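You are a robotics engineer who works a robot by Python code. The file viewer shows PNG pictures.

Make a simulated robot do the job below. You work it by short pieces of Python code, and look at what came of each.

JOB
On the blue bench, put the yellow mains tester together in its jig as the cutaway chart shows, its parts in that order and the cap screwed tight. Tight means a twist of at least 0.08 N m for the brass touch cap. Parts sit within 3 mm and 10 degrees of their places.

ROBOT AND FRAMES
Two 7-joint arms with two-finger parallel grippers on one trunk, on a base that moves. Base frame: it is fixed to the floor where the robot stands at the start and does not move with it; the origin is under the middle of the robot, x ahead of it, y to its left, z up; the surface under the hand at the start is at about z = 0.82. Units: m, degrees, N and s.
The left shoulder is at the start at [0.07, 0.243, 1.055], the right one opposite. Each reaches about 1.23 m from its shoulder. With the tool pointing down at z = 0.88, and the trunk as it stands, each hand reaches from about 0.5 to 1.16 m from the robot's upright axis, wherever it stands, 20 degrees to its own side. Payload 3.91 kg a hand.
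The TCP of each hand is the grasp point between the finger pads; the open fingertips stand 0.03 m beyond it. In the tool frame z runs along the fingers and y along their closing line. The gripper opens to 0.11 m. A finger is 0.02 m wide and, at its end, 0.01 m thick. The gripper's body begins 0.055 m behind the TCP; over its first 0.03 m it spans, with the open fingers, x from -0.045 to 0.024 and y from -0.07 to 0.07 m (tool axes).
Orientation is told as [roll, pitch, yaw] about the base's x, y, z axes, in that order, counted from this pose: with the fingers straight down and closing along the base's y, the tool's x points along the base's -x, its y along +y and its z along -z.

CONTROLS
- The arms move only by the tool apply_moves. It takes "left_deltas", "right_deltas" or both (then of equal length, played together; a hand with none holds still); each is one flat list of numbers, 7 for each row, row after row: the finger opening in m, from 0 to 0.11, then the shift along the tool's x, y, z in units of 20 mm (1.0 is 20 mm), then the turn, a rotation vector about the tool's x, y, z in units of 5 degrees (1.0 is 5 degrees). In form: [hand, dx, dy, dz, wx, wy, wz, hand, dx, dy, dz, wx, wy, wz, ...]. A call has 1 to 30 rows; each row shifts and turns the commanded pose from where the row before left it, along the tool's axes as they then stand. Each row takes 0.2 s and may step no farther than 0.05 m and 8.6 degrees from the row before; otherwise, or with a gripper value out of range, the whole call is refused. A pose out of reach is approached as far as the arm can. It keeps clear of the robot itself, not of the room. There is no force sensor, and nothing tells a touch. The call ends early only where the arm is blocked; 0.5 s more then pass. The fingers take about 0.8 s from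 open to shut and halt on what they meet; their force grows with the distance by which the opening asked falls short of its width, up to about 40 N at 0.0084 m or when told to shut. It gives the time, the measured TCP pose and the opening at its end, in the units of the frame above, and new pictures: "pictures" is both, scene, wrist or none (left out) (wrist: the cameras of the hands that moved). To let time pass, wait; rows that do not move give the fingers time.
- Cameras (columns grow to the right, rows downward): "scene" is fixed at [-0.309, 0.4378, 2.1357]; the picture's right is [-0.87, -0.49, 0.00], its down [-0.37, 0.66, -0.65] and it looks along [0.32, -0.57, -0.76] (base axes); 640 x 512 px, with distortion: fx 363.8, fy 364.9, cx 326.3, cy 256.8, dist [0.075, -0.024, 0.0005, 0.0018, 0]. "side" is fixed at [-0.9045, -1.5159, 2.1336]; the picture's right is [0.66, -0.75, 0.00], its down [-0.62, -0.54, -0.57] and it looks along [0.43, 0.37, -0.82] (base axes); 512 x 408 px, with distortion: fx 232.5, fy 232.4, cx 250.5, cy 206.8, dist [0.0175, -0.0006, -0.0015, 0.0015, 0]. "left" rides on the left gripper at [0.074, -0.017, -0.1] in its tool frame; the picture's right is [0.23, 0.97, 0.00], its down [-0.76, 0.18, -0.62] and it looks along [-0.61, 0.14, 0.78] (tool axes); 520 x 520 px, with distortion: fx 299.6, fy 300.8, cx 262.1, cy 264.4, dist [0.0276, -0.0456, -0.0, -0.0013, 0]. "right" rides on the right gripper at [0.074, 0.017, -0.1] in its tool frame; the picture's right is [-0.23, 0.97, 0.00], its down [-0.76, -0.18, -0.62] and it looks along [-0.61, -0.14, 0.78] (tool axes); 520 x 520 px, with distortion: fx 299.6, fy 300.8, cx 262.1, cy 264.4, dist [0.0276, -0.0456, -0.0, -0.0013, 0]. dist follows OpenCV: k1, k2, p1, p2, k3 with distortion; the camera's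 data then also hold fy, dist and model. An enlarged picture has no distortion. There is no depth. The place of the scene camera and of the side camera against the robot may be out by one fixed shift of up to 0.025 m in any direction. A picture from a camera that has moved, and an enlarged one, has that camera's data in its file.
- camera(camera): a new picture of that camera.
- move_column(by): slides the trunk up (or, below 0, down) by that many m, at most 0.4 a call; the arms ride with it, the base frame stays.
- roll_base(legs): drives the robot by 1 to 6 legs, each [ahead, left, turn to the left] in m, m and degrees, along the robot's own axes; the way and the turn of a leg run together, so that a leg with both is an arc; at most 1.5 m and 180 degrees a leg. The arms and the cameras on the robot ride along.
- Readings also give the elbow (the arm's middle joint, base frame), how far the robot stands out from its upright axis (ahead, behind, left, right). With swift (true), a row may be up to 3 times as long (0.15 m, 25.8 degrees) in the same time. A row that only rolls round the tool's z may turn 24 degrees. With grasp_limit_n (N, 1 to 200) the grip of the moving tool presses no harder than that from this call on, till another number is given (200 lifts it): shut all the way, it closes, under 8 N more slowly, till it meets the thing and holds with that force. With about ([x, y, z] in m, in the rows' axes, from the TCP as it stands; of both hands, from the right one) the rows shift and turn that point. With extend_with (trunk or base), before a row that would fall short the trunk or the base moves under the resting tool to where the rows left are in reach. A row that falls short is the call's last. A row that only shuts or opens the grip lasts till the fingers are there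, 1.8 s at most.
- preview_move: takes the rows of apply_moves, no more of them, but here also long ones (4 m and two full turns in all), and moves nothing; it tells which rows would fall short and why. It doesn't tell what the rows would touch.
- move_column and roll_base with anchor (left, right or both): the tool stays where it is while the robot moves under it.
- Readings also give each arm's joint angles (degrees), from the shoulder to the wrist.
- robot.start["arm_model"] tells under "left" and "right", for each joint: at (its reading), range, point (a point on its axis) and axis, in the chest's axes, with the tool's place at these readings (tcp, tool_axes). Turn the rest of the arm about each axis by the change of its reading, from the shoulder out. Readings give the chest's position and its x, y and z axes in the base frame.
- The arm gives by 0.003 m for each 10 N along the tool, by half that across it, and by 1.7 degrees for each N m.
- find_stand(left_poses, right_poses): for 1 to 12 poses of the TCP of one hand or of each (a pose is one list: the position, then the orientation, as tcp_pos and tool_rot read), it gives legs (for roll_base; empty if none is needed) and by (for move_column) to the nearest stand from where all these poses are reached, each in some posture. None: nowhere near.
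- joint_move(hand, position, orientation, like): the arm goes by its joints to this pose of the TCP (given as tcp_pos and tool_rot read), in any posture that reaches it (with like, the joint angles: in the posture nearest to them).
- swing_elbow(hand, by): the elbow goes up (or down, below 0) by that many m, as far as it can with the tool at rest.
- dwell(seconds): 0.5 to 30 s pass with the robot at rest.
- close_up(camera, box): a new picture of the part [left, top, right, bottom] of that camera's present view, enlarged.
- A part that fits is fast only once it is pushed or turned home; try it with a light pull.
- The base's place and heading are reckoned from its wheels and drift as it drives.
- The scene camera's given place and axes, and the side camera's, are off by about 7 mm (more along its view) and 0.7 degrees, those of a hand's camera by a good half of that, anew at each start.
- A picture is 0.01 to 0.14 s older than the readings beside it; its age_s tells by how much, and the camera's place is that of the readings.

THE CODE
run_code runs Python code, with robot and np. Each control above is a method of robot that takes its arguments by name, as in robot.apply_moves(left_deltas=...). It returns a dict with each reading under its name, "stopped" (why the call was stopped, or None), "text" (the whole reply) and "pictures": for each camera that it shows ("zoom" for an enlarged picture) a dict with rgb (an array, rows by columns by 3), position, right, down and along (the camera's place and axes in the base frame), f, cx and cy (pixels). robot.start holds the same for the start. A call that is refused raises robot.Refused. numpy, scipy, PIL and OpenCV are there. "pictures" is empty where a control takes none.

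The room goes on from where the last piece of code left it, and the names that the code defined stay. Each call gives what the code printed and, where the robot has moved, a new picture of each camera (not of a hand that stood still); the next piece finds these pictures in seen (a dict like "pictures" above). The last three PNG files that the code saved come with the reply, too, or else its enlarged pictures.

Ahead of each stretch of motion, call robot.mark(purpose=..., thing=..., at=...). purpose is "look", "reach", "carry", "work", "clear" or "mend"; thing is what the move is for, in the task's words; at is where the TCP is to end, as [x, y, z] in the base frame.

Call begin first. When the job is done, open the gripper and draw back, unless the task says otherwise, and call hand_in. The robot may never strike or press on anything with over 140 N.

Request:
begin()

```text
The code runs in /workdir/runs/start0.
clock: 0.0
left_tcp_pos: [0.626, 0.1422, 1.2623]
left_tool_rot: [0.0, 0.0, 0.1]
left_gripper_width: 0.1101
left_joint angles: [111.9, 40.3, -71.0, 106.5, -62.6, 115.2, -104.8]
left_elbow: [0.4708, 0.5659, 1.2326]
right_tcp_pos: [0.6806, -0.4423, 1.1843]
right_tool_rot: [0.0, 0.2, 0.0]
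right_gripper_width: 0.11
right_joint angles: [110.8, 64.5, -80.1, 102.5, -74.1, 115.4, -137.7]
right_elbow: [0.3164, -0.7172, 1.1554]
trunk travel left (down, up): [-0.5, 0.44]
robot x, y, heading: [-0.0004, 0.0018, -0.3]
stands out: [0.748, 0.27, 0.654, 0.804]
chest position: [0.0089, -0.0018, 1.0544]
chest axes: [[1.0, 0.0, -0.0087], [0.0, 1.0, 0.0018], [0.0087, -0.0018, 1.0]]
at 0 s; pictures: scene, right, left, side
```

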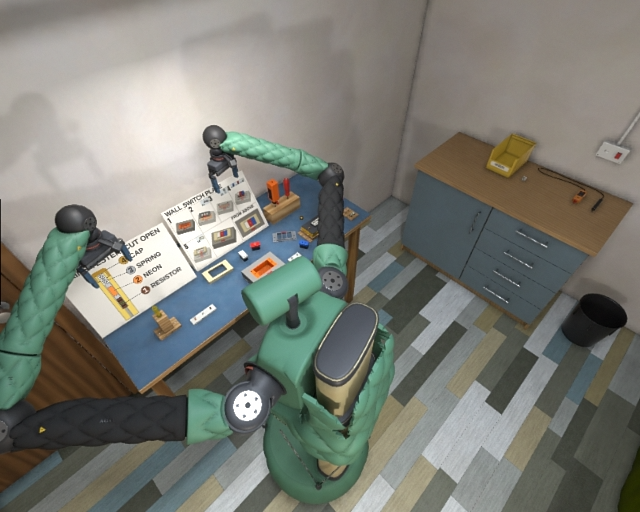

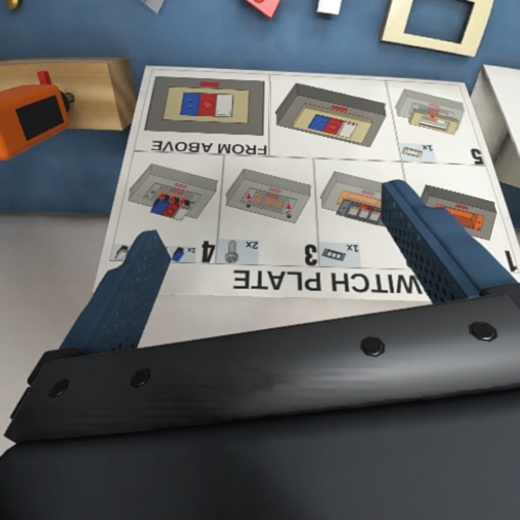

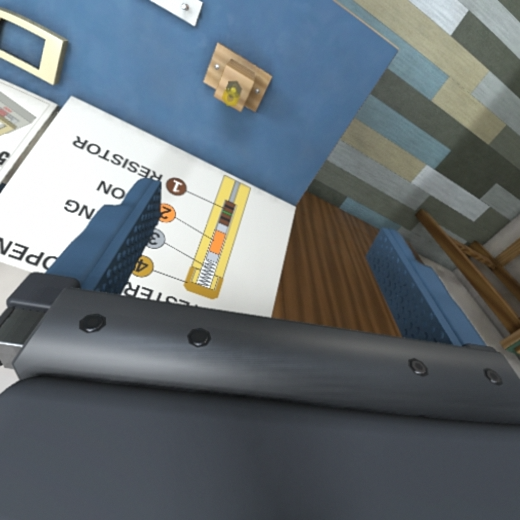

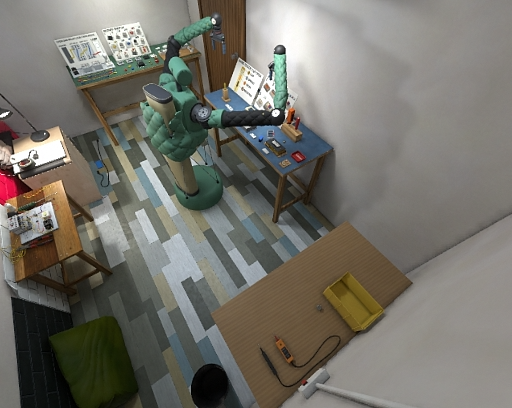

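```python
import numpy as np, cv2, json
from PIL import Image
print(robot.start.keys())
def save(p,name): Image.fromarray(np.asarray(p['rgb']).astype(np.uint8)).save(name)
r=robot.close_up(camera='scene',box=[60,210,240,354]); z1=r['pictures']['zoom']; save(z1,'a.png')
print(r['text'])
print({k:(v if k!='rgb' else v.shape) for k,v in z1.items()})
r=robot.close_up(camera='scene',box=[135,280,235,360]); z2=r['pictures']['zoom']; save(z2,'b.png')
r=robot.close_up(camera='left',box=[130,0,300,170]); z3=r['pictures']['zoom']; save(z3,'c.png')
for k,p in robot.start['pictures'].items(): print(k,{a:(v if a!='rgb' else v.shape) for a,v in p.items()})
print(robot.start['arm_model'])
```

```text
dict_keys(['stopped', 'text', 'clock', 'left_tcp_pos', 'left_tool_rot', 'left_gripper_width', 'left_joint angles', 'left_elbow', 'right_tcp_pos', 'right_tool_rot', 'right_gripper_width', 'right_joint angles', 'right_elbow', 'trunk travel left (down, up)', 'robot x, y, heading', 'stands out', 'chest position', 'chest axes', 'pictures', 'arm_model'])
3.59 times; it has an f, cx and cy of its own
{'position': array([-0.309 ,  0.4378,  2.1357]), 'right': array([-0.8732, -0.4873,  0.    ]), 'down': array([-0.3706,  0.664 , -0.6494]), 'along': array([ 0.3165, -0.5671, -0.7604]), 'f': 1306.8, 'cx': 938.8, 'cy': 166.9, 'age_s': 0.025, 'rgb': (512, 640, 3)}
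scene {'position': array([-0.309 ,  0.4378,  2.1357]), 'right': array([-0.8732, -0.4873,  0.    ]), 'down': array([-0.3706,  0.664 , -0.6494]), 'along': array([ 0.3165, -0.5671, -0.7604]), 'f': 363.8, 'cx': 326.3, 'cy': 256.8, 'fy': 364.9, 'dist': array([ 0.075 , -0.024 ,  0.0005,  0.0018,  0.    ]), 'model': 'radial', 'age_s': 0.025, 'rgb': (512, 640, 3)}
right {'position': array([ 0.6069, -0.4251,  1.2842]), 'right': array([ 0.2273,  0.9738, -0.001 ]), 'down': array([ 0.762 , -0.1773,  0.6228]), 'along': array([ 0.6064, -0.1423, -0.7823]), 'f': 299.6, 'cx': 262.1, 'cy': 264.4, 'fy': 300.8, 'dist': array([ 0.0276, -0.0456, -0.    , -0.0013,  0.    ]), 'model': 'radial', 'age_s': 0.028, 'rgb': (520, 520, 3)}
left {'position': array([0.552 , 0.1257, 1.3626]), 'right': array([-0.2276,  0.9738, -0.0011]), 'down': array([0.7612, 0.1786, 0.6235]), 'along': array([ 0.6073,  0.141 , -0.7818]), 'f': 299.6, 'cx': 262.1, 'cy': 264.4, 'fy': 300.8, 'dist': array([ 0.0276, -0.0456, -0.    , -0.0013,  0.    ]), 'model': 'radial', 'age_s': 0.034, 'rgb': (520, 520, 3)}
side {'position': array([-0.9045, -1.5159,  2.1336]), 'right': array([ 0.6577, -0.7533,  0.    ]), 'down': array([-0.6213, -0.5425, -0.5654]), 'along': array([ 0.4259,  0.3719, -0.8248]), 'f': 232.5, 'cx': 250.5, 'cy': 206.8, 'fy': 232.4, 'dist': array([ 0.0175, -0.0006, -0.0015,  0.0015,  0.    ]), 'model': 'radial', 'age_s': 0.048, 'rgb': (408, 512, 3)}
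{'left': {'at': [111.93, 40.35, -71.02, 106.46, -62.57, 115.17, -104.8], 'range': [[-66.0, 170.0], [-23.0, 147.0], [-147.0, 147.0], [2.0, 144.0], [-164.0, 164.0], [-115.0, 115.0], [-172.0, 172.0]], 'point': [[0.0608, 0.1577, 0.001], [0.0609, 0.2444, 0.0008], [0.1751, 0.3495, 0.0478], [0.4582, 0.568, 0.1774], [0.5237, 0.4439, 0.2622], [0.5998, 0.1473, 0.4087], [0.6007, 0.1472, 0.3537]], 'axis': [[0.0, -1.0, 0.0018], [-0.3815, 0.0016, 0.9243], [-0.7045, -0.6479, -0.2896], [0.5555, -0.2493, -0.7933], [-0.2241, 0.8738, -0.4315], [0.9666, 0.2557, 0.0158], [-0.017, 0.0027, 0.9999]], 'slides': [False, False, False, False, False, False, False], 'tcp': [0.603, 0.1468, 0.2188], 'tool_axes': [[-0.9999, -0.0002, -0.017], [-0.0002, 1.0, -0.0027], [0.017, -0.0027, -0.9999]]}, 'right': {'at': [110.84, 64.51, -80.06, 102.45, -74.11, 115.41, -137.68], 'range': [[-66.0, 170.0], [-23.0, 147.0], [-147.0, 147.0], [2.0, 144.0], [-164.0, 164.0], [-115.0, 115.0], [-172.0, 172.0]], 'point': [[0.0608, -0.154, 0.0015], [0.0608, -0.2406, 0.0017], [0.1259, -0.3871, 0.0274], [0.306, -0.7129, 0.1052], [0.4322, -0.6449, 0.1848], [0.6566, -0.438, 0.3335], [0.6575, -0.4382, 0.2785]], 'axis': [[0.0, -1.0, 0.0018], [0.3639, -0.0016, -0.9314], [0.4008, -0.9024, 0.1582], [-0.5036, -0.0728, 0.8609], [0.6609, 0.6094, 0.4381], [-0.6731, 0.7395, -0.0132], [0.0164, -0.0029, -0.9999]], 'slides': [False, False, False, False, False, False, False], 'tcp': [0.6597, -0.4386, 0.1435], 'tool_axes': [[-0.9999, 0.0, -0.0164], [0.0001, 1.0, -0.0029], [0.0164, -0.0029, -0.9999]]}}
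at 0 s; pictures: a.png, b.png, c.png
```

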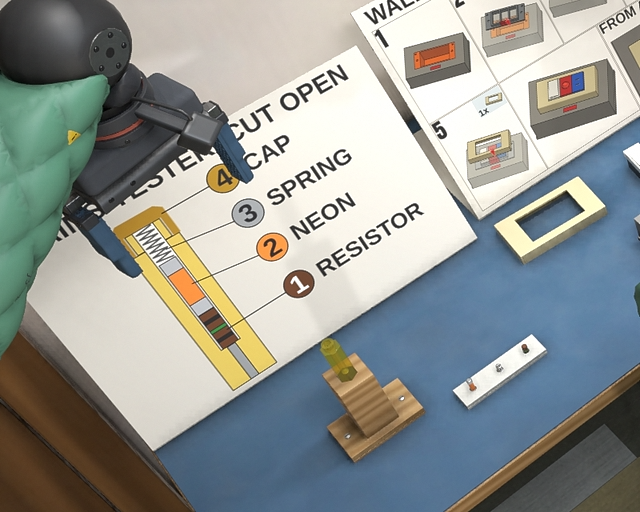

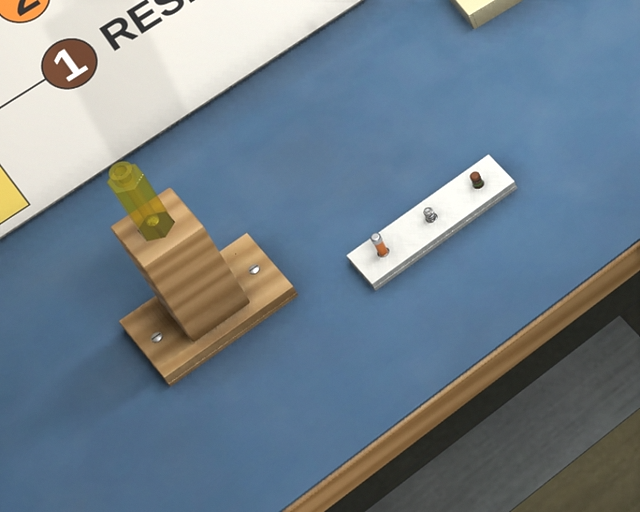

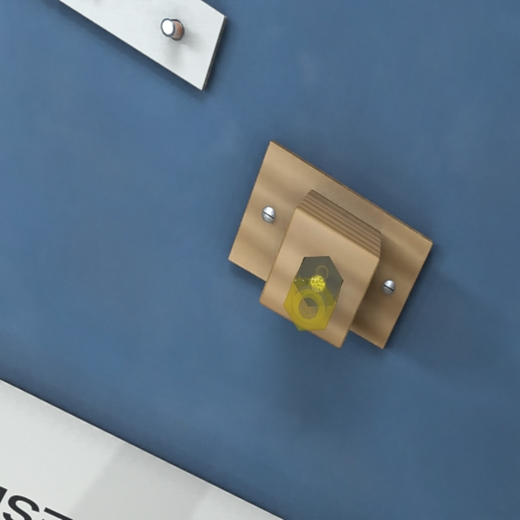

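```python
r=robot.close_up(camera='scene',box=[220,170,370,290]); z4=r['pictures']['zoom']; save(z4,'a.png')
r=robot.close_up(camera='side',box=[230,100,340,188]); z5=r['pictures']['zoom']; save(z5,'b.png')
r=robot.close_up(camera='right',box=[0,0,130,130]); z6=r['pictures']['zoom']; save(z6,'c.png')
```

```text
at 0 s; pictures: a.png, b.png, c.png
```

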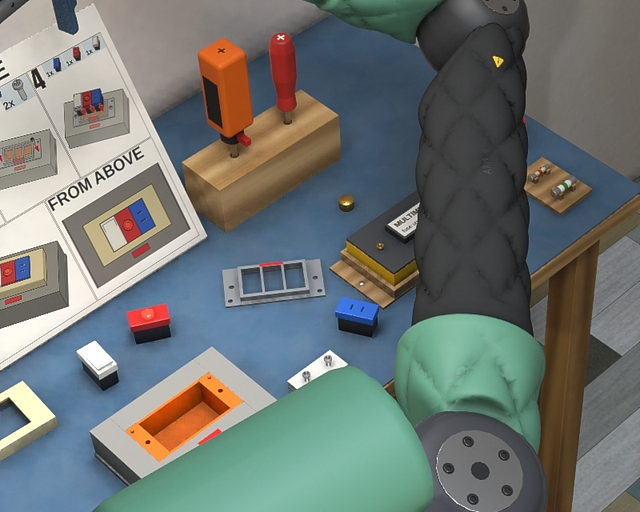

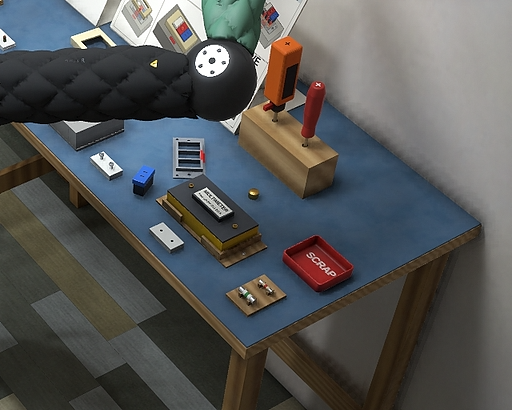

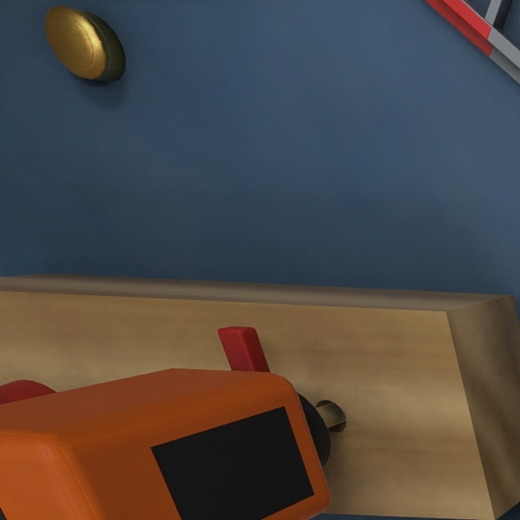

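```python
from scipy.spatial.transform import Rotation as Rot
def ray(p,uv):
    u,v=uv
    if 'dist' in p:
        K=np.array([[p['f'],0,p['cx']],[0,p.get('fy',p['f']),p['cy']],[0,0,1]])
        x,y=cv2.undistortPoints(np.array([[[u,v]]],float),K,np.array(p['dist'],float)).ravel()
    else:
        x=(u-p['cx'])/p['f']; y=(v-p['cy'])/p['f']
    d=np.array(p['right'])*x+np.array(p['down'])*y+np.array(p['along'])
    return np.array(p['position'],float),d/np.linalg.norm(d)
def onz(p,uv,z):
    o,d=ray(p,uv); return o+d*(z-o[2])/d[2]
def tri(*obs):
    A=np.zeros((3,3));b=np.zeros(3);rs=[]
    for p,uv in obs:
        o,d=ray(p,uv);M=np.eye(3)-np.outer(d,d);A+=M;b+=M@o;rs.append((o,M))
    X=np.linalg.solve(A,b)
    return X.round(4),[round(float(np.linalg.norm(M@(X-o))),4) for o,M in rs]
def proj(p,X):
    X=np.atleast_2d(X)-np.array(p['position'])
    c=np.stack([X@p['right'],X@p['down'],X@p['along']],1)
    if 'dist' in p:
        K=np.array([[p['f'],0,p['cx']],[0,p.get('fy',p['f']),p['cy']],[0,0,1]])
        return cv2.projectPoints(c,np.zeros(3),np.zeros(3),K,np.array(p['dist'],float))[0].reshape(-1,2)
    return np.stack([p['cx']+p['f']*c[:,0]/c[:,2],p['cy']+p['f']*c[:,1]/c[:,2]],1)
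print('cap',tri((z6,(75,42)),(z4,(346,201)),(z5,(253,192))))
print('cap',tri((z6,(75,42)),(z4,(346,201))))
print('tester top',tri((z3,(309,305)),(z2,(123,172))))
print('neon top',tri((z3,(170,27)),(z2,(376,238))))
print('screw',tri((z3,(268,214)),(z2,(254,269))),tri((z3,(389,287)),(z2,(157,337))))
print('rack corner',tri((z3,(202,89)),(z2,(347,256))),tri((z3,(226,15)),(z2,(374,285))))
r=robot.close_up(camera='scene',box=[90,255,160,325]); save(r['pictures']['zoom'],'a.png')
r=robot.close_up(camera='scene',box=[180,295,230,335]); z7=r['pictures']['zoom'];save(z7,'b.png')
r=robot.close_up(camera='left',box=[150,160,290,300]); save(r['pictures']['zoom'],'c.png')
```

```text
cap (array([ 0.4827, -0.7073,  0.8213]), [0.0147, 0.0061, 0.0179])
cap (array([ 0.4917, -0.7244,  0.8093]), [0.0012, 0.0012])
tester top (array([0.6241, 0.0989, 0.9642]), [0.0062, 0.0062])
neon top (array([0.5549, 0.0125, 0.822 ]), [0.0041, 0.0041])
screw (array([0.6173, 0.0643, 0.8087]), [0.0047, 0.0047]) (array([0.6337, 0.1321, 0.8132]), [0.0057, 0.0057])
rack corner (array([0.5746, 0.0256, 0.8032]), [0.004, 0.004]) (array([0.5444, 0.0338, 0.8033]), [0.0044, 0.0044])
at 0 s; pictures: a.png, b.png, c.png
```

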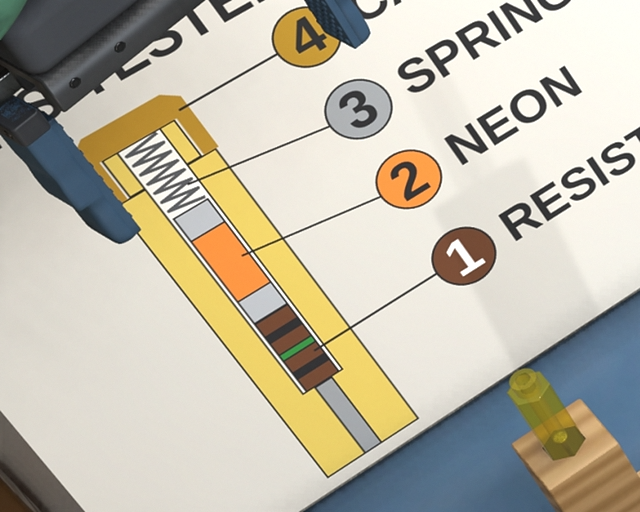

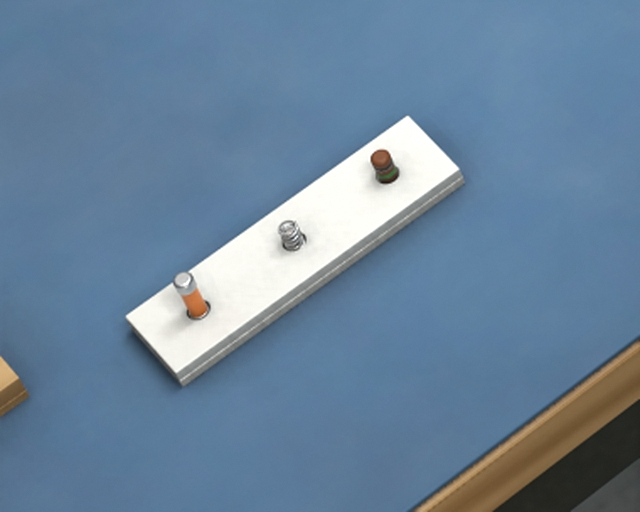

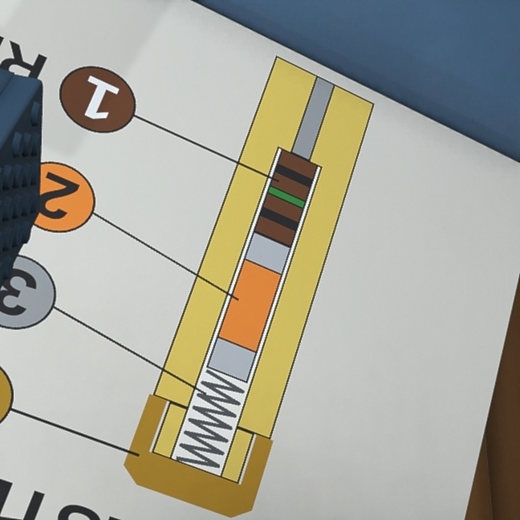

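```python
r=robot.close_up(camera='left',box=[90,160,200,270]); fL1=r['pictures']['zoom']; save(fL1,'a.png')
r=robot.close_up(camera='left',box=[345,210,455,320]); fL2=r['pictures']['zoom']; save(fL2,'b.png')
r=robot.close_up(camera='left',box=[190,45,277,132]); jL0=r['pictures']['zoom']; save(jL0,'c.png')
print(r.keys()); print(r['text'])
print({k:(v if k!='rgb' else v.shape) for k,v in jL0.items()})
```

```text
dict_keys(['stopped', 'text', '5.97 times; it has an f, cx and cy of its own', 'pictures'])
5.97 times; it has an f, cx and cy of its own
{'position': array([0.552 , 0.1257, 1.3626]), 'right': array([-0.2276,  0.9738, -0.0011]), 'down': array([0.7612, 0.1786, 0.6235]), 'along': array([ 0.6073,  0.141 , -0.7818]), 'f': 1789.5, 'cx': 429.4, 'cy': 1303.8, 'age_s': 0.034, 'rgb': (520, 520, 3)}
at 0 s; pictures: a.png, b.png, c.png
```

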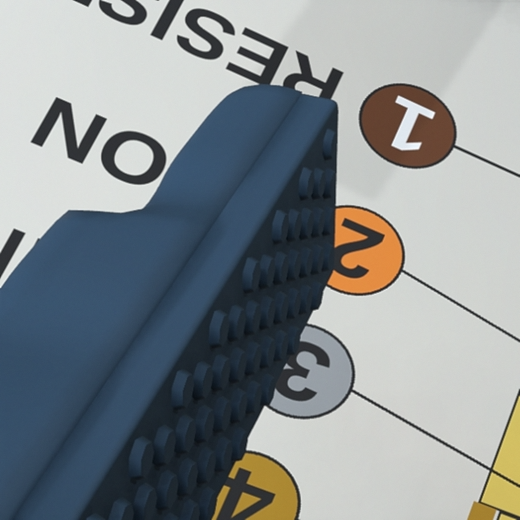

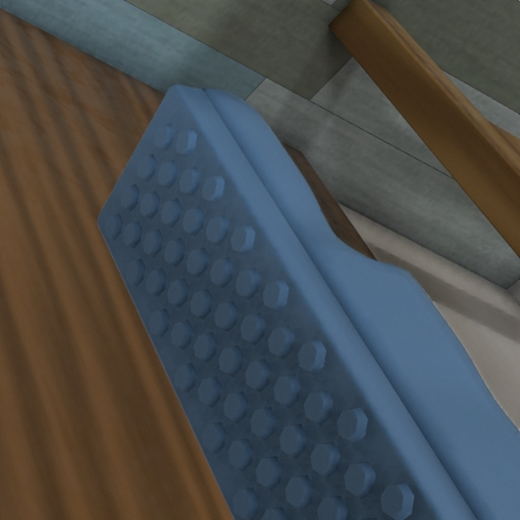

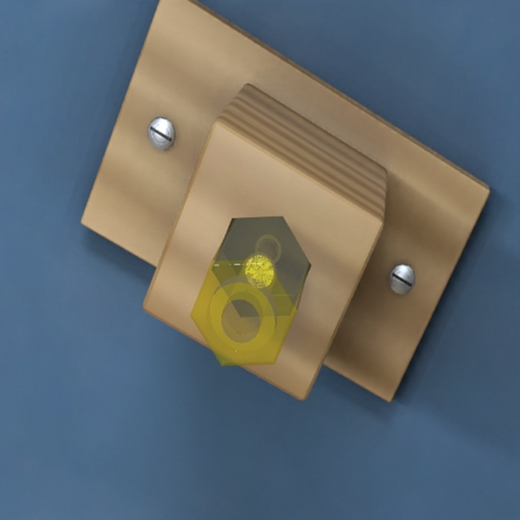

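```python
R0=np.diag([-1.,1,-1])
def toolR(rot): return Rot.from_euler('xyz',rot,degrees=True).as_matrix()@R0
S=robot.start
pL=np.array(S['left_tcp_pos']);RL=toolR(S['left_tool_rot'])
def camR(p): return np.stack([p['right'],p['down'],p['along']],1)
print('cam in tool',RL.T@(fL1['position']-pL)); print((RL.T@camR(fL1)).T)
pR=np.array(S['right_tcp_pos']);RR=toolR(S['right_tool_rot'])
print('cam in tool',RR.T@(z6['position']-pR)); print((RR.T@camR(z6)).T)
for y,p in((-0.055,fL1),(0.055,fL2)):
    print(proj(p,[pL+RL@np.array([x,y,0.03]) for x in(0.01,-0.01)]))
def crop(p,c,w,s,name,gain=1.0,marks=()):
    im=np.asarray(p['rgb']).astype(np.float32)
    x0,y0=int(c[0]-w/2),int(c[1]-w/2)
    M=np.array([[s,0,-x0*s+(s-1)/2],[0,s,-y0*s+(s-1)/2]],float)
    o=cv2.warpAffine(im,M,(int(w*s),int(w*s)),flags=cv2.INTER_CUBIC)
    o=np.clip(o*gain,0,255).astype(np.uint8).copy()
    step=10 if w<=160 else 20 if w<=300 else 50
    for x in range((x0//step+1)*step,x0+w,step):
        X=int((x-x0)*s+(s-1)/2);cv2.line(o,(X,0),(X,8),(255,0,0),1);cv2.putText(o,str(x),(X-12,20),0,0.35,(255,0,0),1)
    for y in range((y0//step+1)*step,y0+w,step):
        Y=int((y-y0)*s+(s-1)/2);cv2.line(o,(0,Y),(8,Y),(255,0,0),1);cv2.putText(o,str(y),(10,Y+4),0,0.35,(255,0,0),1)
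    for m in marks:
        cv2.circle(o,(int(round((m[0]-x0)*s+(s-1)/2)),int(round((m[1]-y0)*s+(s-1)/2))),1,(255,0,0),-1)
    if name: Image.fromarray(o).save(name)
    return o
crop(fL1,(290,190),260,3,'a.png',2.2); crop(fL2,(190,190),260,3,'b.png',1.8)
```

```text
cam in tool [ 0.07402869 -0.01637082 -0.1003    ]
[[ 0.22590005  0.97419575  0.0011    ]
 [-0.76151056  0.17727118 -0.6235    ]
 [-0.60754517  0.13993985  0.7818    ]]
cam in tool [ 0.07404827  0.0172     -0.09964213]
[[-2.27302106e-01  9.73800000e-01  2.06568841e-04]
 [-7.59821380e-01 -1.77300000e-01 -6.25456082e-01]
 [-6.09127042e-01 -1.42300000e-01  7.80178503e-01]]
[[267.16165341  78.76199645]
 [268.56832102 260.03137258]]
[[127.25210564  70.72965675]
 [ 49.30372945 217.00499068]]
at 0 s; pictures: a.png, b.png
```

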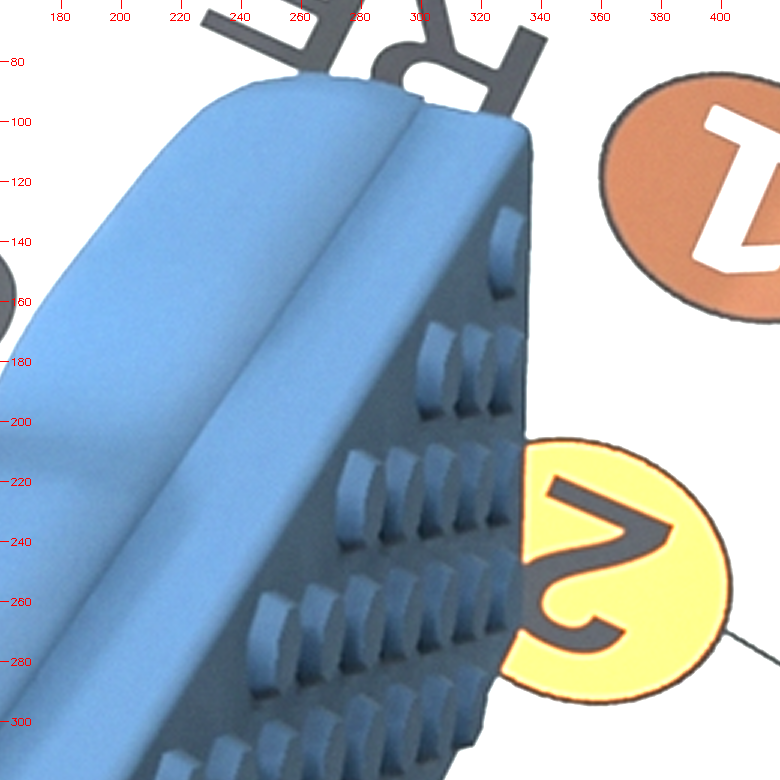

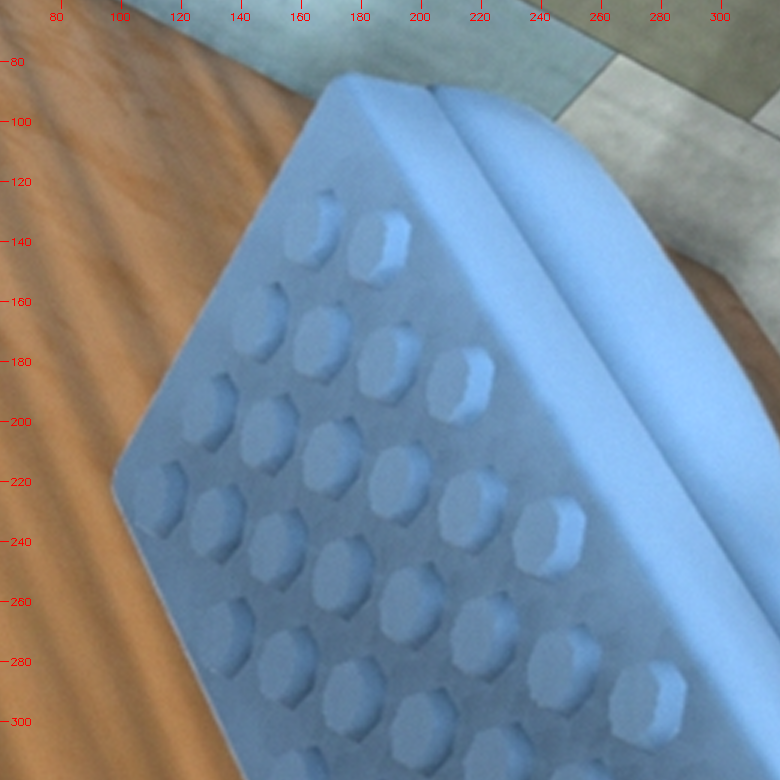

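```python
from scipy.spatial.transform import Slerp
state=dict(robot.start)
cmd={h:[np.array(S[h+'_tcp_pos']),toolR(S[h+'_tool_rot']),0.11] for h in('left','right')}
def Ryaw(y): return toolR([0,0,y])
def rows_from(p0,R_0,poses):
    out=[];p=np.array(p0,float);R=R_0.copy()
    for q,Q,g in poses:
        d=R.T@(np.array(q)-p)/0.02
        w=Rot.from_matrix(R.T@Q).as_rotvec(degrees=True)/5
        out+= [float(g)]+[float(x) for x in d]+[float(x) for x in w]
        p=np.array(q,float);R=Q
    return out
def ease(n):
    t=np.arange(1,n+1)/n
    return 0.5*t+0.5*(0.5-0.5*np.cos(np.pi*t))
def bez(P,t):
    P=[np.array(x,float) for x in P]
    while len(P)>1: P=[a*(1-t)+b*t for a,b in zip(P[:-1],P[1:])]
    return P[0]
def curve(h,ctrl,R1=None,g1=None,step=0.03,n=None,start=None):
    p0,Ra,g0=start if start is not None else cmd[h]
    R1=Ra if R1 is None else R1; g1=g0 if g1 is None else g1
    P=[p0]+list(ctrl)
    ts=np.linspace(0,1,200);pts=np.array([bez(P,t) for t in ts])
    s=np.r_[0,np.cumsum(np.linalg.norm(np.diff(pts,axis=0),axis=1))]
    ang=np.degrees(Rot.from_matrix(Ra.T@R1).magnitude())
    if n is None: n=max(1,int(np.ceil(s[-1]/step)),int(np.ceil(ang/6)))
    sl=Slerp([0,1],Rot.from_matrix([Ra,R1]))
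    out=[]
    for e in ease(n):
        e=min(e,1.0)
        t=np.interp(e*s[-1],s,ts) if s[-1]>1e-9 else e
        out.append((bez(P,t),sl(e).as_matrix(),g0+(g1-g0)*e))
    return out
log=[]
def play(left=None,right=None,**kw):
    global state
    a={}
    n=max(len(left or []),len(right or []))
    for h,P in(('left',left),('right',right)):
        if P:
            P=list(P)+[P[-1]]*(n-len(P))
            a[h+'_deltas']=rows_from(cmd[h][0],cmd[h][1],P)
    r=robot.apply_moves(**a,**kw)
    for h,P in(('left',left),('right',right)):
        if P:
            cmd[h]=[np.array(P[-1][0]),P[-1][1],P[-1][2]]
            print(h,'cmd',cmd[h][0].round(4),'meas',r[h+'_tcp_pos'],r[h+'_tool_rot'],'w',r[h+'_gripper_width'],'q',r[h+'_joint angles'])
    print('clock',r['clock'],'stopped',r['stopped'],'chest',r['chest position'])
    state=r;log.append(r)
    return r
def prev(h,poses):
    r=robot.preview_move(**{h+'_deltas':rows_from(cmd[h][0],cmd[h][1],poses)}); print(r['text'])
prev('left',[([0.56,-0.02,1.08],Ryaw(-14),0.026),([0.535,-0.066,0.93],Ryaw(-14),0.026),([0.53,-0.07,0.86],Ryaw(-14),0.026),([0.55,-0.03,1.04],Ryaw(-14),0.026),([0.625,0.1,1.04],Ryaw(-14),0.026),([0.625,0.1,0.99],Ryaw(-14),0.026)])
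prev('right',[([0.5,-0.7,1.05],Ryaw(-14),0.04),([0.49,-0.71,0.85],Ryaw(-14),0.04),([0.49,-0.6,1.08],Ryaw(-14),0.04),([0.55,-0.15,1.08],Ryaw(20),0.04)])
for z in(0.82,0.83):
    print(z,onz(z3,(268,214),z),onz(z3,(389,287),z),onz(z2,(254,269),z),onz(z2,(157,337),z))
    print([onz(z7,uv,z).round(4) for uv in((198,310),(294,241),(387,174))],onz(z3,(174,31),z))
```

```text
every row is in reach
every row is in reach
0.82 [0.61729189 0.06989377 0.82      ] [0.63514214 0.13716083 0.82      ] [0.60820317 0.06297494 0.82      ] [0.62616432 0.12865184 0.82      ]
[array([0.5449, 0.0134, 0.82  ]), array([ 0.5354, -0.0215,  0.82  ]), array([ 0.526 , -0.0561,  0.82  ])] [0.55663174 0.01804821 0.82      ]
0.83 [0.61608857 0.07092227 0.83      ] [0.63360984 0.13694961 0.83      ] [0.60123196 0.06582381 0.83      ] [0.61905659 0.13100152 0.83      ]
[array([0.5384, 0.0166, 0.83  ]), array([ 0.529, -0.018,  0.83 ]), array([ 0.5197, -0.0524,  0.83  ])] [0.55654638 0.02003221 0.83      ]
at 0 s; pictures: scene, side
```

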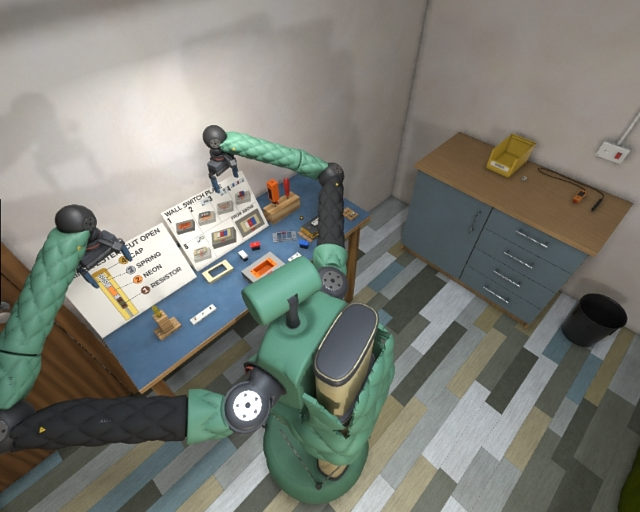

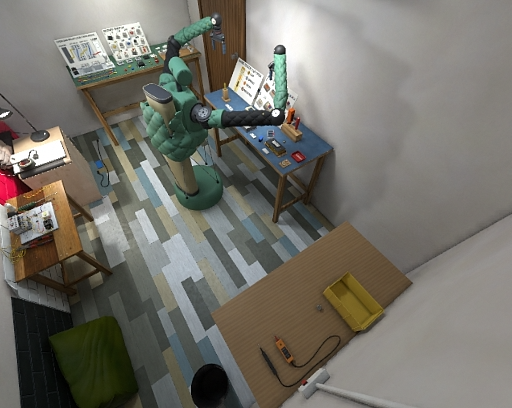

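```python
def zoom(cam,c,w,h=None):
    W,H={'left':(520,520),'right':(520,520),'scene':(640,512),'side':(512,408)}[cam]
    h=h or w*H/W
    l=min(max(c[0]-w/2,0),W-w);t=min(max(c[1]-h/2,0),H-h)
    return robot.close_up(camera=cam,box=[int(round(l)),int(round(t)),int(round(l+w)),int(round(t+h))])['pictures']['zoom']
def mosaic(cam):
    return [zoom(cam,(x,y),174) for y in(87,250) for x in(87,260,433)]
V={}
V['L0']=dict(m=mosaic('left'),full=S['pictures']['left'],st=S,rack=zoom('left',(185,10),87))
V['R0']=dict(m=mosaic('right'),full=S['pictures']['right'],st=S,cap=zoom('right',(20,10),87),f1=zoom('right',(145,265),110),f2=zoom('right',(410,215),110))
robot.mark(purpose='reach',thing='resistor',at=[0.537,-0.052,0.865])
r=play(left=curve('left',[[0.575,0.02,1.20],[0.555,-0.02,1.08]],Ryaw(-14),0.026),pictures='wrist')
V['L1']=dict(m=mosaic('left'),full=r['pictures']['left'],st=r)
print(r['text'])
```

```text
left cmd [ 0.555 -0.02   1.08 ] meas [0.5508, -0.0193, 1.0824] [0.1, -0.1, -14.2] w 0.0261 q [113.4, 30.3, -87.7, 120.6, -66.0, 91.6, -103.0]
clock 3.0 stopped None chest [0.0084, -0.0019, 1.0528]
clock: 3.0
left_tcp_pos: [0.5508, -0.0193, 1.0824]
left_tool_rot: [0.1, -0.1, -14.2]
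left_gripper_width: 0.0261
left_joint angles: [113.4, 30.3, -87.7, 120.6, -66.0, 91.6, -103.0]
left_elbow: [0.5131, 0.4838, 1.2465]
right_tcp_pos: [0.6806, -0.442, 1.1841]
right_tool_rot: [0.1, 0.2, 0.0]
right_gripper_width: 0.11
right_joint angles: [110.9, 64.4, -80.0, 102.4, -74.0, 115.5, -137.5]
right_elbow: [0.3179, -0.7119, 1.1549]
left joints allow a turn about the tool's z of: [70.0, -320.0]
trunk travel left (down, up): [-0.5, 0.44]
robot x, y, heading: [-0.0004, 0.0018, -0.3]
stands out: [0.748, 0.27, 0.555, 0.805]
chest position: [0.0084, -0.0019, 1.0528]
chest axes: [[1.0, 0.0, -0.0087], [0.0001, 1.0, 0.0026], [0.0087, -0.0026, 1.0]]
at 3 s; pictures: scene, left, side, 037_zoom.png, 038_zoom.png, 039_zoom.png
```

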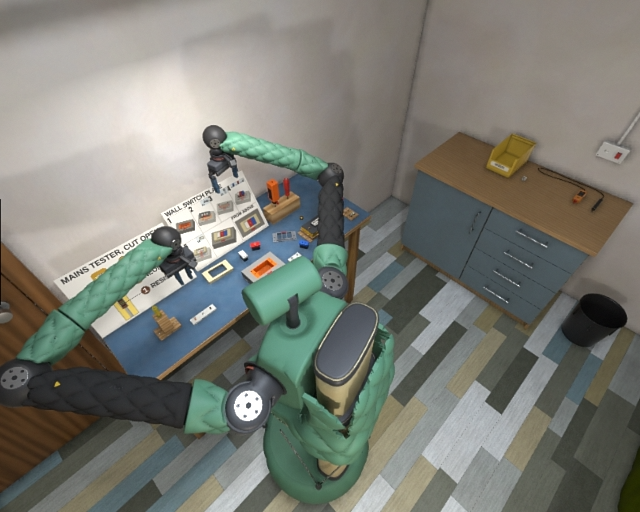

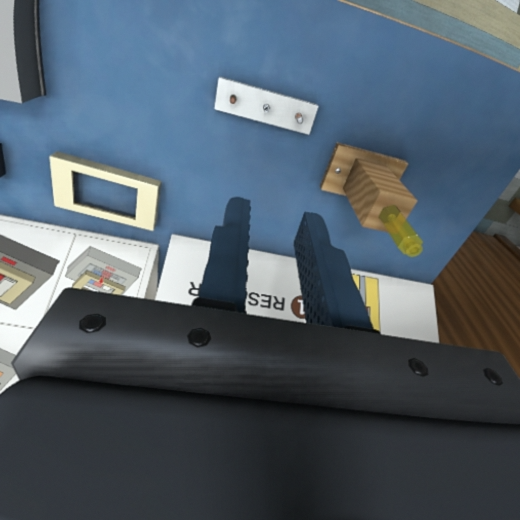

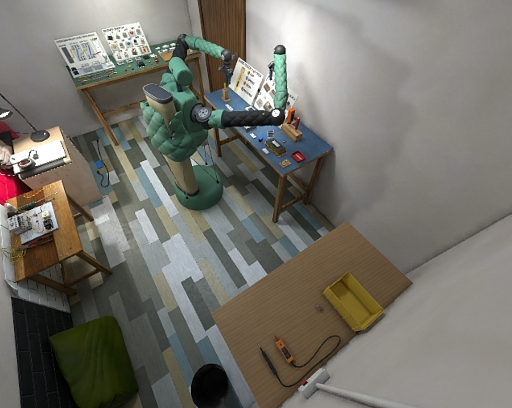

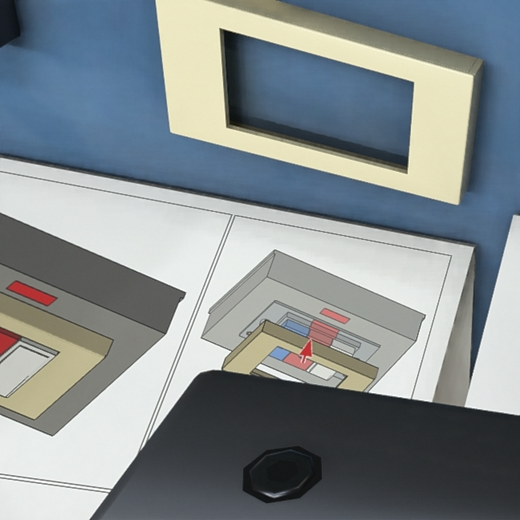

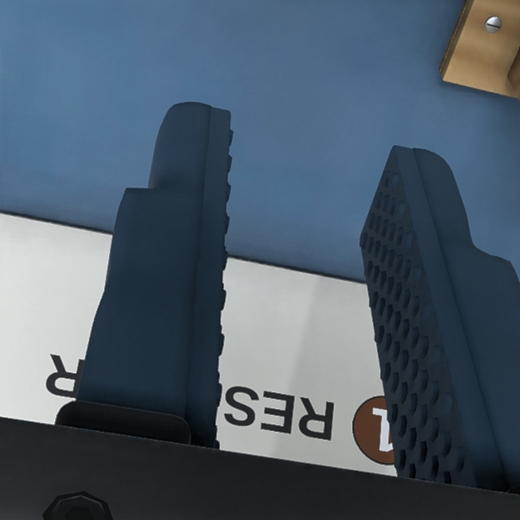

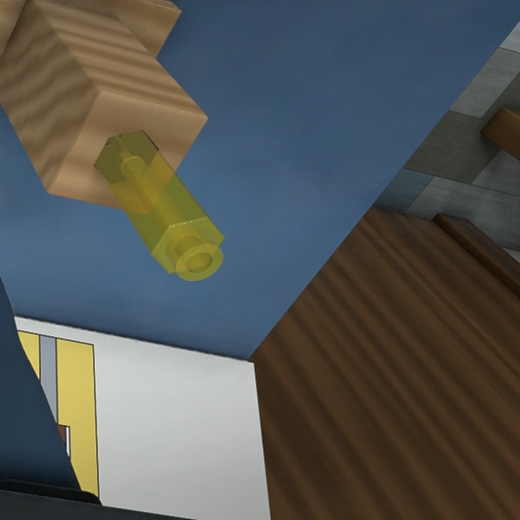

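```python
print(V['L1']['full']['position'],[m['position'] for m in V['L1']['m']],seen['left']['position'])
V['L1']['rack']=zoom('left',(267,107),116); save(V['L1']['rack'],'a.png')
V['L1']['tester']=zoom('left',(398,222),87); save(V['L1']['tester'],'b.png')
V['L1']['f']=zoom('left',(275,225),100); crop(V['L1']['f'],(260,260),520,1.5,'c.png',1.8)
V['L1']['jig']=zoom('left',(365,180),100)
def cit(p,st,h='left'):
    P=np.array(st[h+'_tcp_pos']);R=toolR(st[h+'_tool_rot'])
    return R.T@(p['position']-P),R.T@camR(p)
for k in('L0','L1'):
    t,Q=cit(V[k]['m'][0],V[k]['st']);print(t.round(4),Q.T.round(4).tolist())
```

```text
[ 0.4741 -0.0173  1.1821] [array([ 0.4741, -0.0173,  1.1821]), array([ 0.4741, -0.0173,  1.1821]), array([ 0.4741, -0.0173,  1.1821]), array([ 0.4741, -0.0173,  1.1821]), array([ 0.4741, -0.0173,  1.1821]), array([ 0.4741, -0.0173,  1.1821])] [ 0.4741 -0.0173  1.1821]
[ 0.074  -0.0164 -0.1003] [[0.2259, 0.9742, 0.0011], [-0.7615, 0.1773, -0.6235], [-0.6075, 0.1399, 0.7818]]
[ 0.0747 -0.0167 -0.0999] [[0.227, 0.9739, -0.0008], [-0.7628, 0.1773, -0.6218], [-0.6054, 0.1417, 0.7832]]
at 3 s; pictures: a.png, b.png, c.png
```

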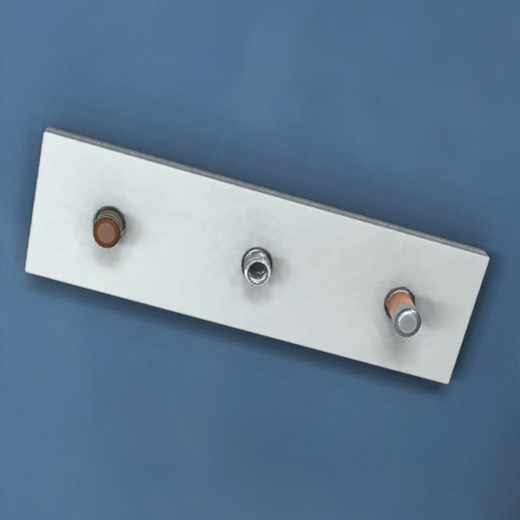

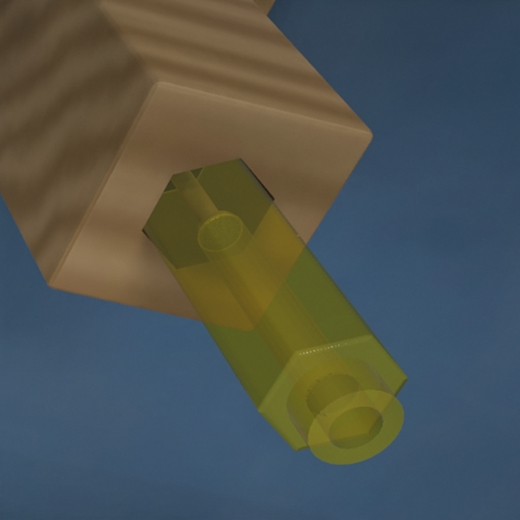

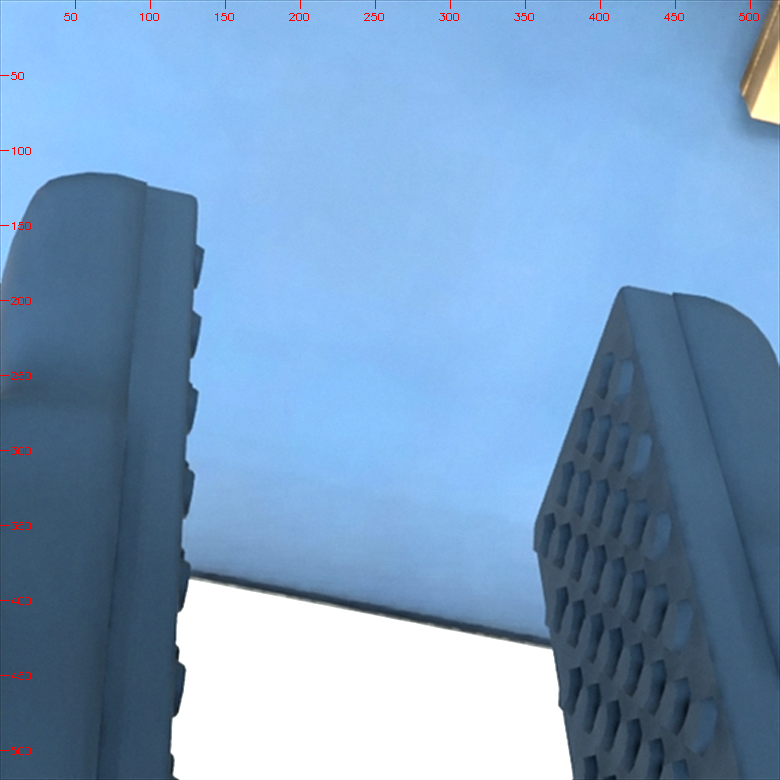

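```python
from scipy.optimize import least_squares
# nominal camera in tool
def nomcam(h):
    s=1 if h=='left' else -1
    rt=np.array([s*0.2272,0.9738,0]);al=np.array([-0.6075,s*0.1415,0.7816]);rt/=np.linalg.norm(rt);al-=rt*(al@rt);al/=np.linalg.norm(al)
    return np.array([0.0742,-s*0.0169,-0.1]),np.stack([rt,np.cross(al,rt),al],1)
def orth(M):
    u,_,vt=np.linalg.svd(M);return u@vt
def toolpose(p,h):
    t,Q=nomcam(h);R=orth(camR(p))@Q.T
    return np.array(p['position'])-R@t,R
CAL={'left':np.zeros(6),'right':np.zeros(6)}
def truecam(h,c=None):
    c=CAL[h] if c is None else c
    t,Q=nomcam(h);return t+c[:3],Rot.from_rotvec(c[3:6]).as_matrix()@Q
def fix(p,h,c=None,tool=False,dp=None):
    P,R=(np.zeros(3),np.eye(3)) if tool else toolpose(p,h)
    if dp is not None: P=P+dp[:3];R=Rot.from_rotvec(dp[3:]).as_matrix()@R
    t,Q=truecam(h,c);Q=R@Q
    q=dict(p);q.update(position=P+R@t,right=Q[:,0],down=Q[:,1],along=Q[:,2]);return q
f1=V['L1']['f']
fobs=[(fL1,.11,-1,'n',(300,92)),(fL1,.11,-1,'c',(338,100)),(fL2,.11,1,'n',(203,88)),(fL2,.11,1,'c',(172,83)),(fL2,.11,1,'f',(96,221)),
      (f1,.026,-1,'n',(98,121)),(f1,.026,-1,'c',(132.5,129)),(f1,.026,1,'n',(449,195)),(f1,.026,1,'c',(414,189)),(f1,.026,1,'f',(357,347))]
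T1=V['L1']['tester'];K1=V['L1']['rack']
sobs={'p1':[(jL0,(216,121)),(T1,(158,82))],'p2':[(jL0,(384,220)),(T1,(373,134))],'p3':[(jL0,(303,401)),(T1,(250,331))],'p4':[(jL0,(143,308)),(T1,(49,286))],
 'top':[(jL0,(244,319)),(T1,(356,427))],'r1':[(z3,(202,89.5)),(K1,(448,383))],'r2':[(z3,(226,15)),(K1,(489,256))],'neon':[(z3,(169,27)),(K1,(407,321))]}
def fres(x,h,fobs):
    c=x[:6];xc,yc,yn,zn=x[6:10];r=[]
    for p,w,s,k,uv in fobs:
        X={'n':[xc,s*(w/2+yn),zn],'c':[xc,s*(w/2+yc),0.03],'f':[-xc,s*(w/2+yc),0.03]}[k]
        r+=list((proj(fix(p,h,c,tool=True),X)[0]-uv)/1.5)
    r+=list(c[:3]/0.004)+list(c[3:]/np.radians(0.4))+[(xc-0.01)/0.001,(zn-0.03)/0.0005]
    return r
def res(x):
    r=fres(x,'left',fobs)
    for i,(k,o) in enumerate(sobs.items()):
        for p,uv in o: r+=list((proj(fix(p,'left',x[:6]),x[10+3*i:13+3*i])[0]-uv)/2.5)
    return r
x0=np.r_[np.zeros(6),0.01,0.001,0.004,0.03,np.concatenate([tri(*o)[0] for o in sobs.values()])]
s=least_squares(res,x0,x_scale=0.001);x=s.x
print(x[:3].round(4),np.degrees(x[3:6]).round(2),x[6:10].round(4));print(np.round(s.fun,1))
for i,k in enumerate(sobs):print(k,x[10+3*i:13+3*i].round(4))
CAL['left']=x[:6].copy()
print(toolpose(K1,'left')[0])
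```

```text
[-0.0008 -0.0082 -0.0037] [-0.7   0.8  -0.09] [0.0095 0.0007 0.0042 0.03  ]
[ 0.4 -0.2 -0.1 -0.3 -0.7  0.1  0.6 -0.6  1.1 -1.8 -1.1  0.6  0.6  0.5
 -0.2  0.2 -0.1 -0.6 -0.6  1.9 -0.2 -2.1 -0.9 -1.8  2.  -0.2 -0.5  0.
  0.6 -0.4 -0.3  0.4 -0.1  0.1  0.1 -0.1  0.5 -0.3 -0.3  0.3  0.4 -0.3
 -0.3  0.3 -0.4  0.3  0.3 -0.3  0.5 -0.3 -0.2  0.2  0.2 -0.2 -0.1  0.1
  0.3 -0.3 -0.1  0.2]
p1 [0.595  0.0887 0.9229]
p2 [0.6047 0.126  0.9233]
p3 [0.643  0.1161 0.9223]
p4 [0.6327 0.0785 0.9224]
top [0.6195 0.1024 0.9838]
r1 [0.5676 0.0324 0.828 ]
r2 [0.5388 0.0401 0.8276]
neon [0.5489 0.0189 0.8454]
[ 0.55013554 -0.01892214  1.08206393]
at 3 s; pictures: none, as the robot has not moved
```

```python
F=lambda p,h='left':fix(p,h)
for n,uv,z in(('res top',(106,232),0.838),('res hole',(109,220),0.828),('spr top',(258,272),0.840),('spr hole',(257,261),0.828),('neon hole',(400,301),0.828)):
    print(n,onz(F(K1),uv,z).round(4))
robot.mark(purpose='reach',thing='resistor',at=[0.531,-0.051,0.862])
r=play(left=curve('left',[[0.535,-0.05,1.03],[0.533,-0.051,0.925]],Ryaw(-14),0.026),pictures='wrist')
V['L2']=dict(m=mosaic('left'),full=r['pictures']['left'],st=r)
print(toolpose(V['L2']['full'],'left')[0])
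save(V['L2']['m'][1],'a.png')
```

```text
res top [ 0.5301 -0.0507  0.838 ]
res hole [ 0.5292 -0.0505  0.828 ]
spr top [ 0.5388 -0.0158  0.84  ]
spr hole [ 0.5386 -0.0157  0.828 ]
neon hole [0.5482 0.0192 0.828 ]
left cmd [ 0.533 -0.051  0.925] meas [0.5313, -0.0514, 0.9263] [0.1, 0.0, -14.3] w 0.0261 q [105.0, 26.2, -96.2, 125.9, -79.4, 82.7, -95.8]
clock 4.6 stopped None chest [0.0088, -0.0023, 1.0527]
[ 0.53091793 -0.05123593  0.92652376]
at 5 s; pictures: scene, left, side, a.png
```

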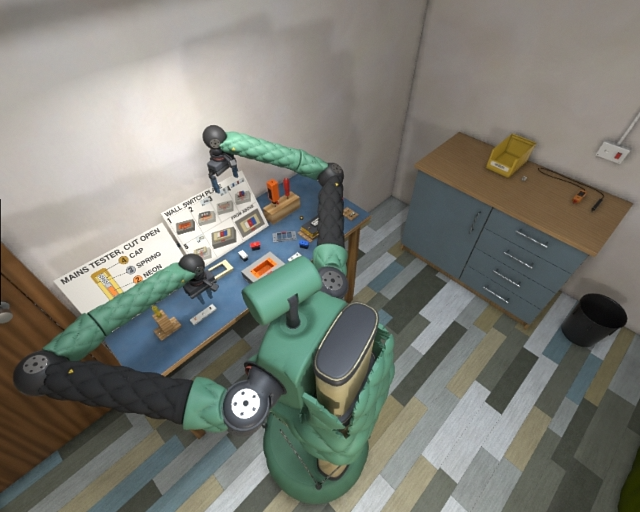

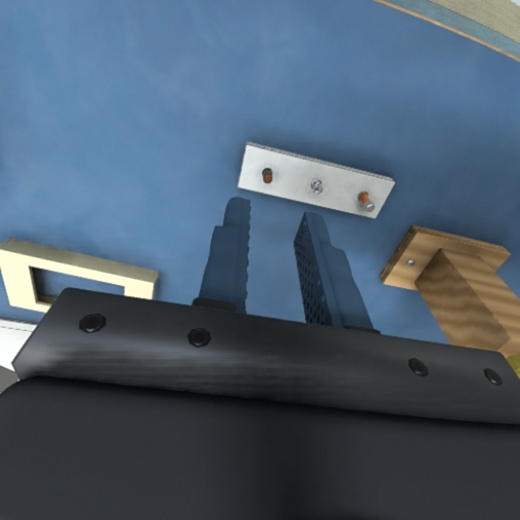

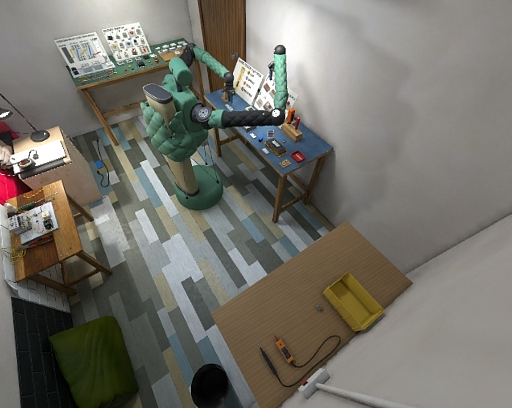

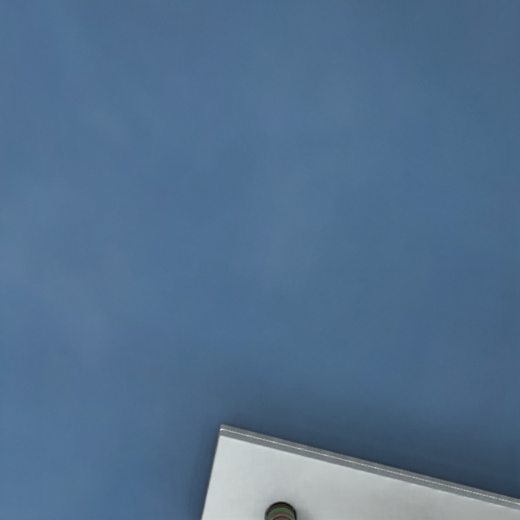

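```python
A2=zoom('left',(277,175),87);B2=zoom('left',(356,195),87);J2=zoom('left',(415,260),87)
V['L2'].update(A=A2,B=B2,J=J2,f=zoom('left',(275,225),100))
crop(A2,(260,260),520,1.7,'a.png');crop(B2,(260,260),520,1.7,'b.png');
a=crop(J2,(260,260),520,1,None);b=crop(V['L1']['jig'],(260,260),520,1,None);Image.fromarray(np.hstack([a,b])).save('c.png')
```

```text
at 5 s; pictures: a.png, b.png, c.png
```

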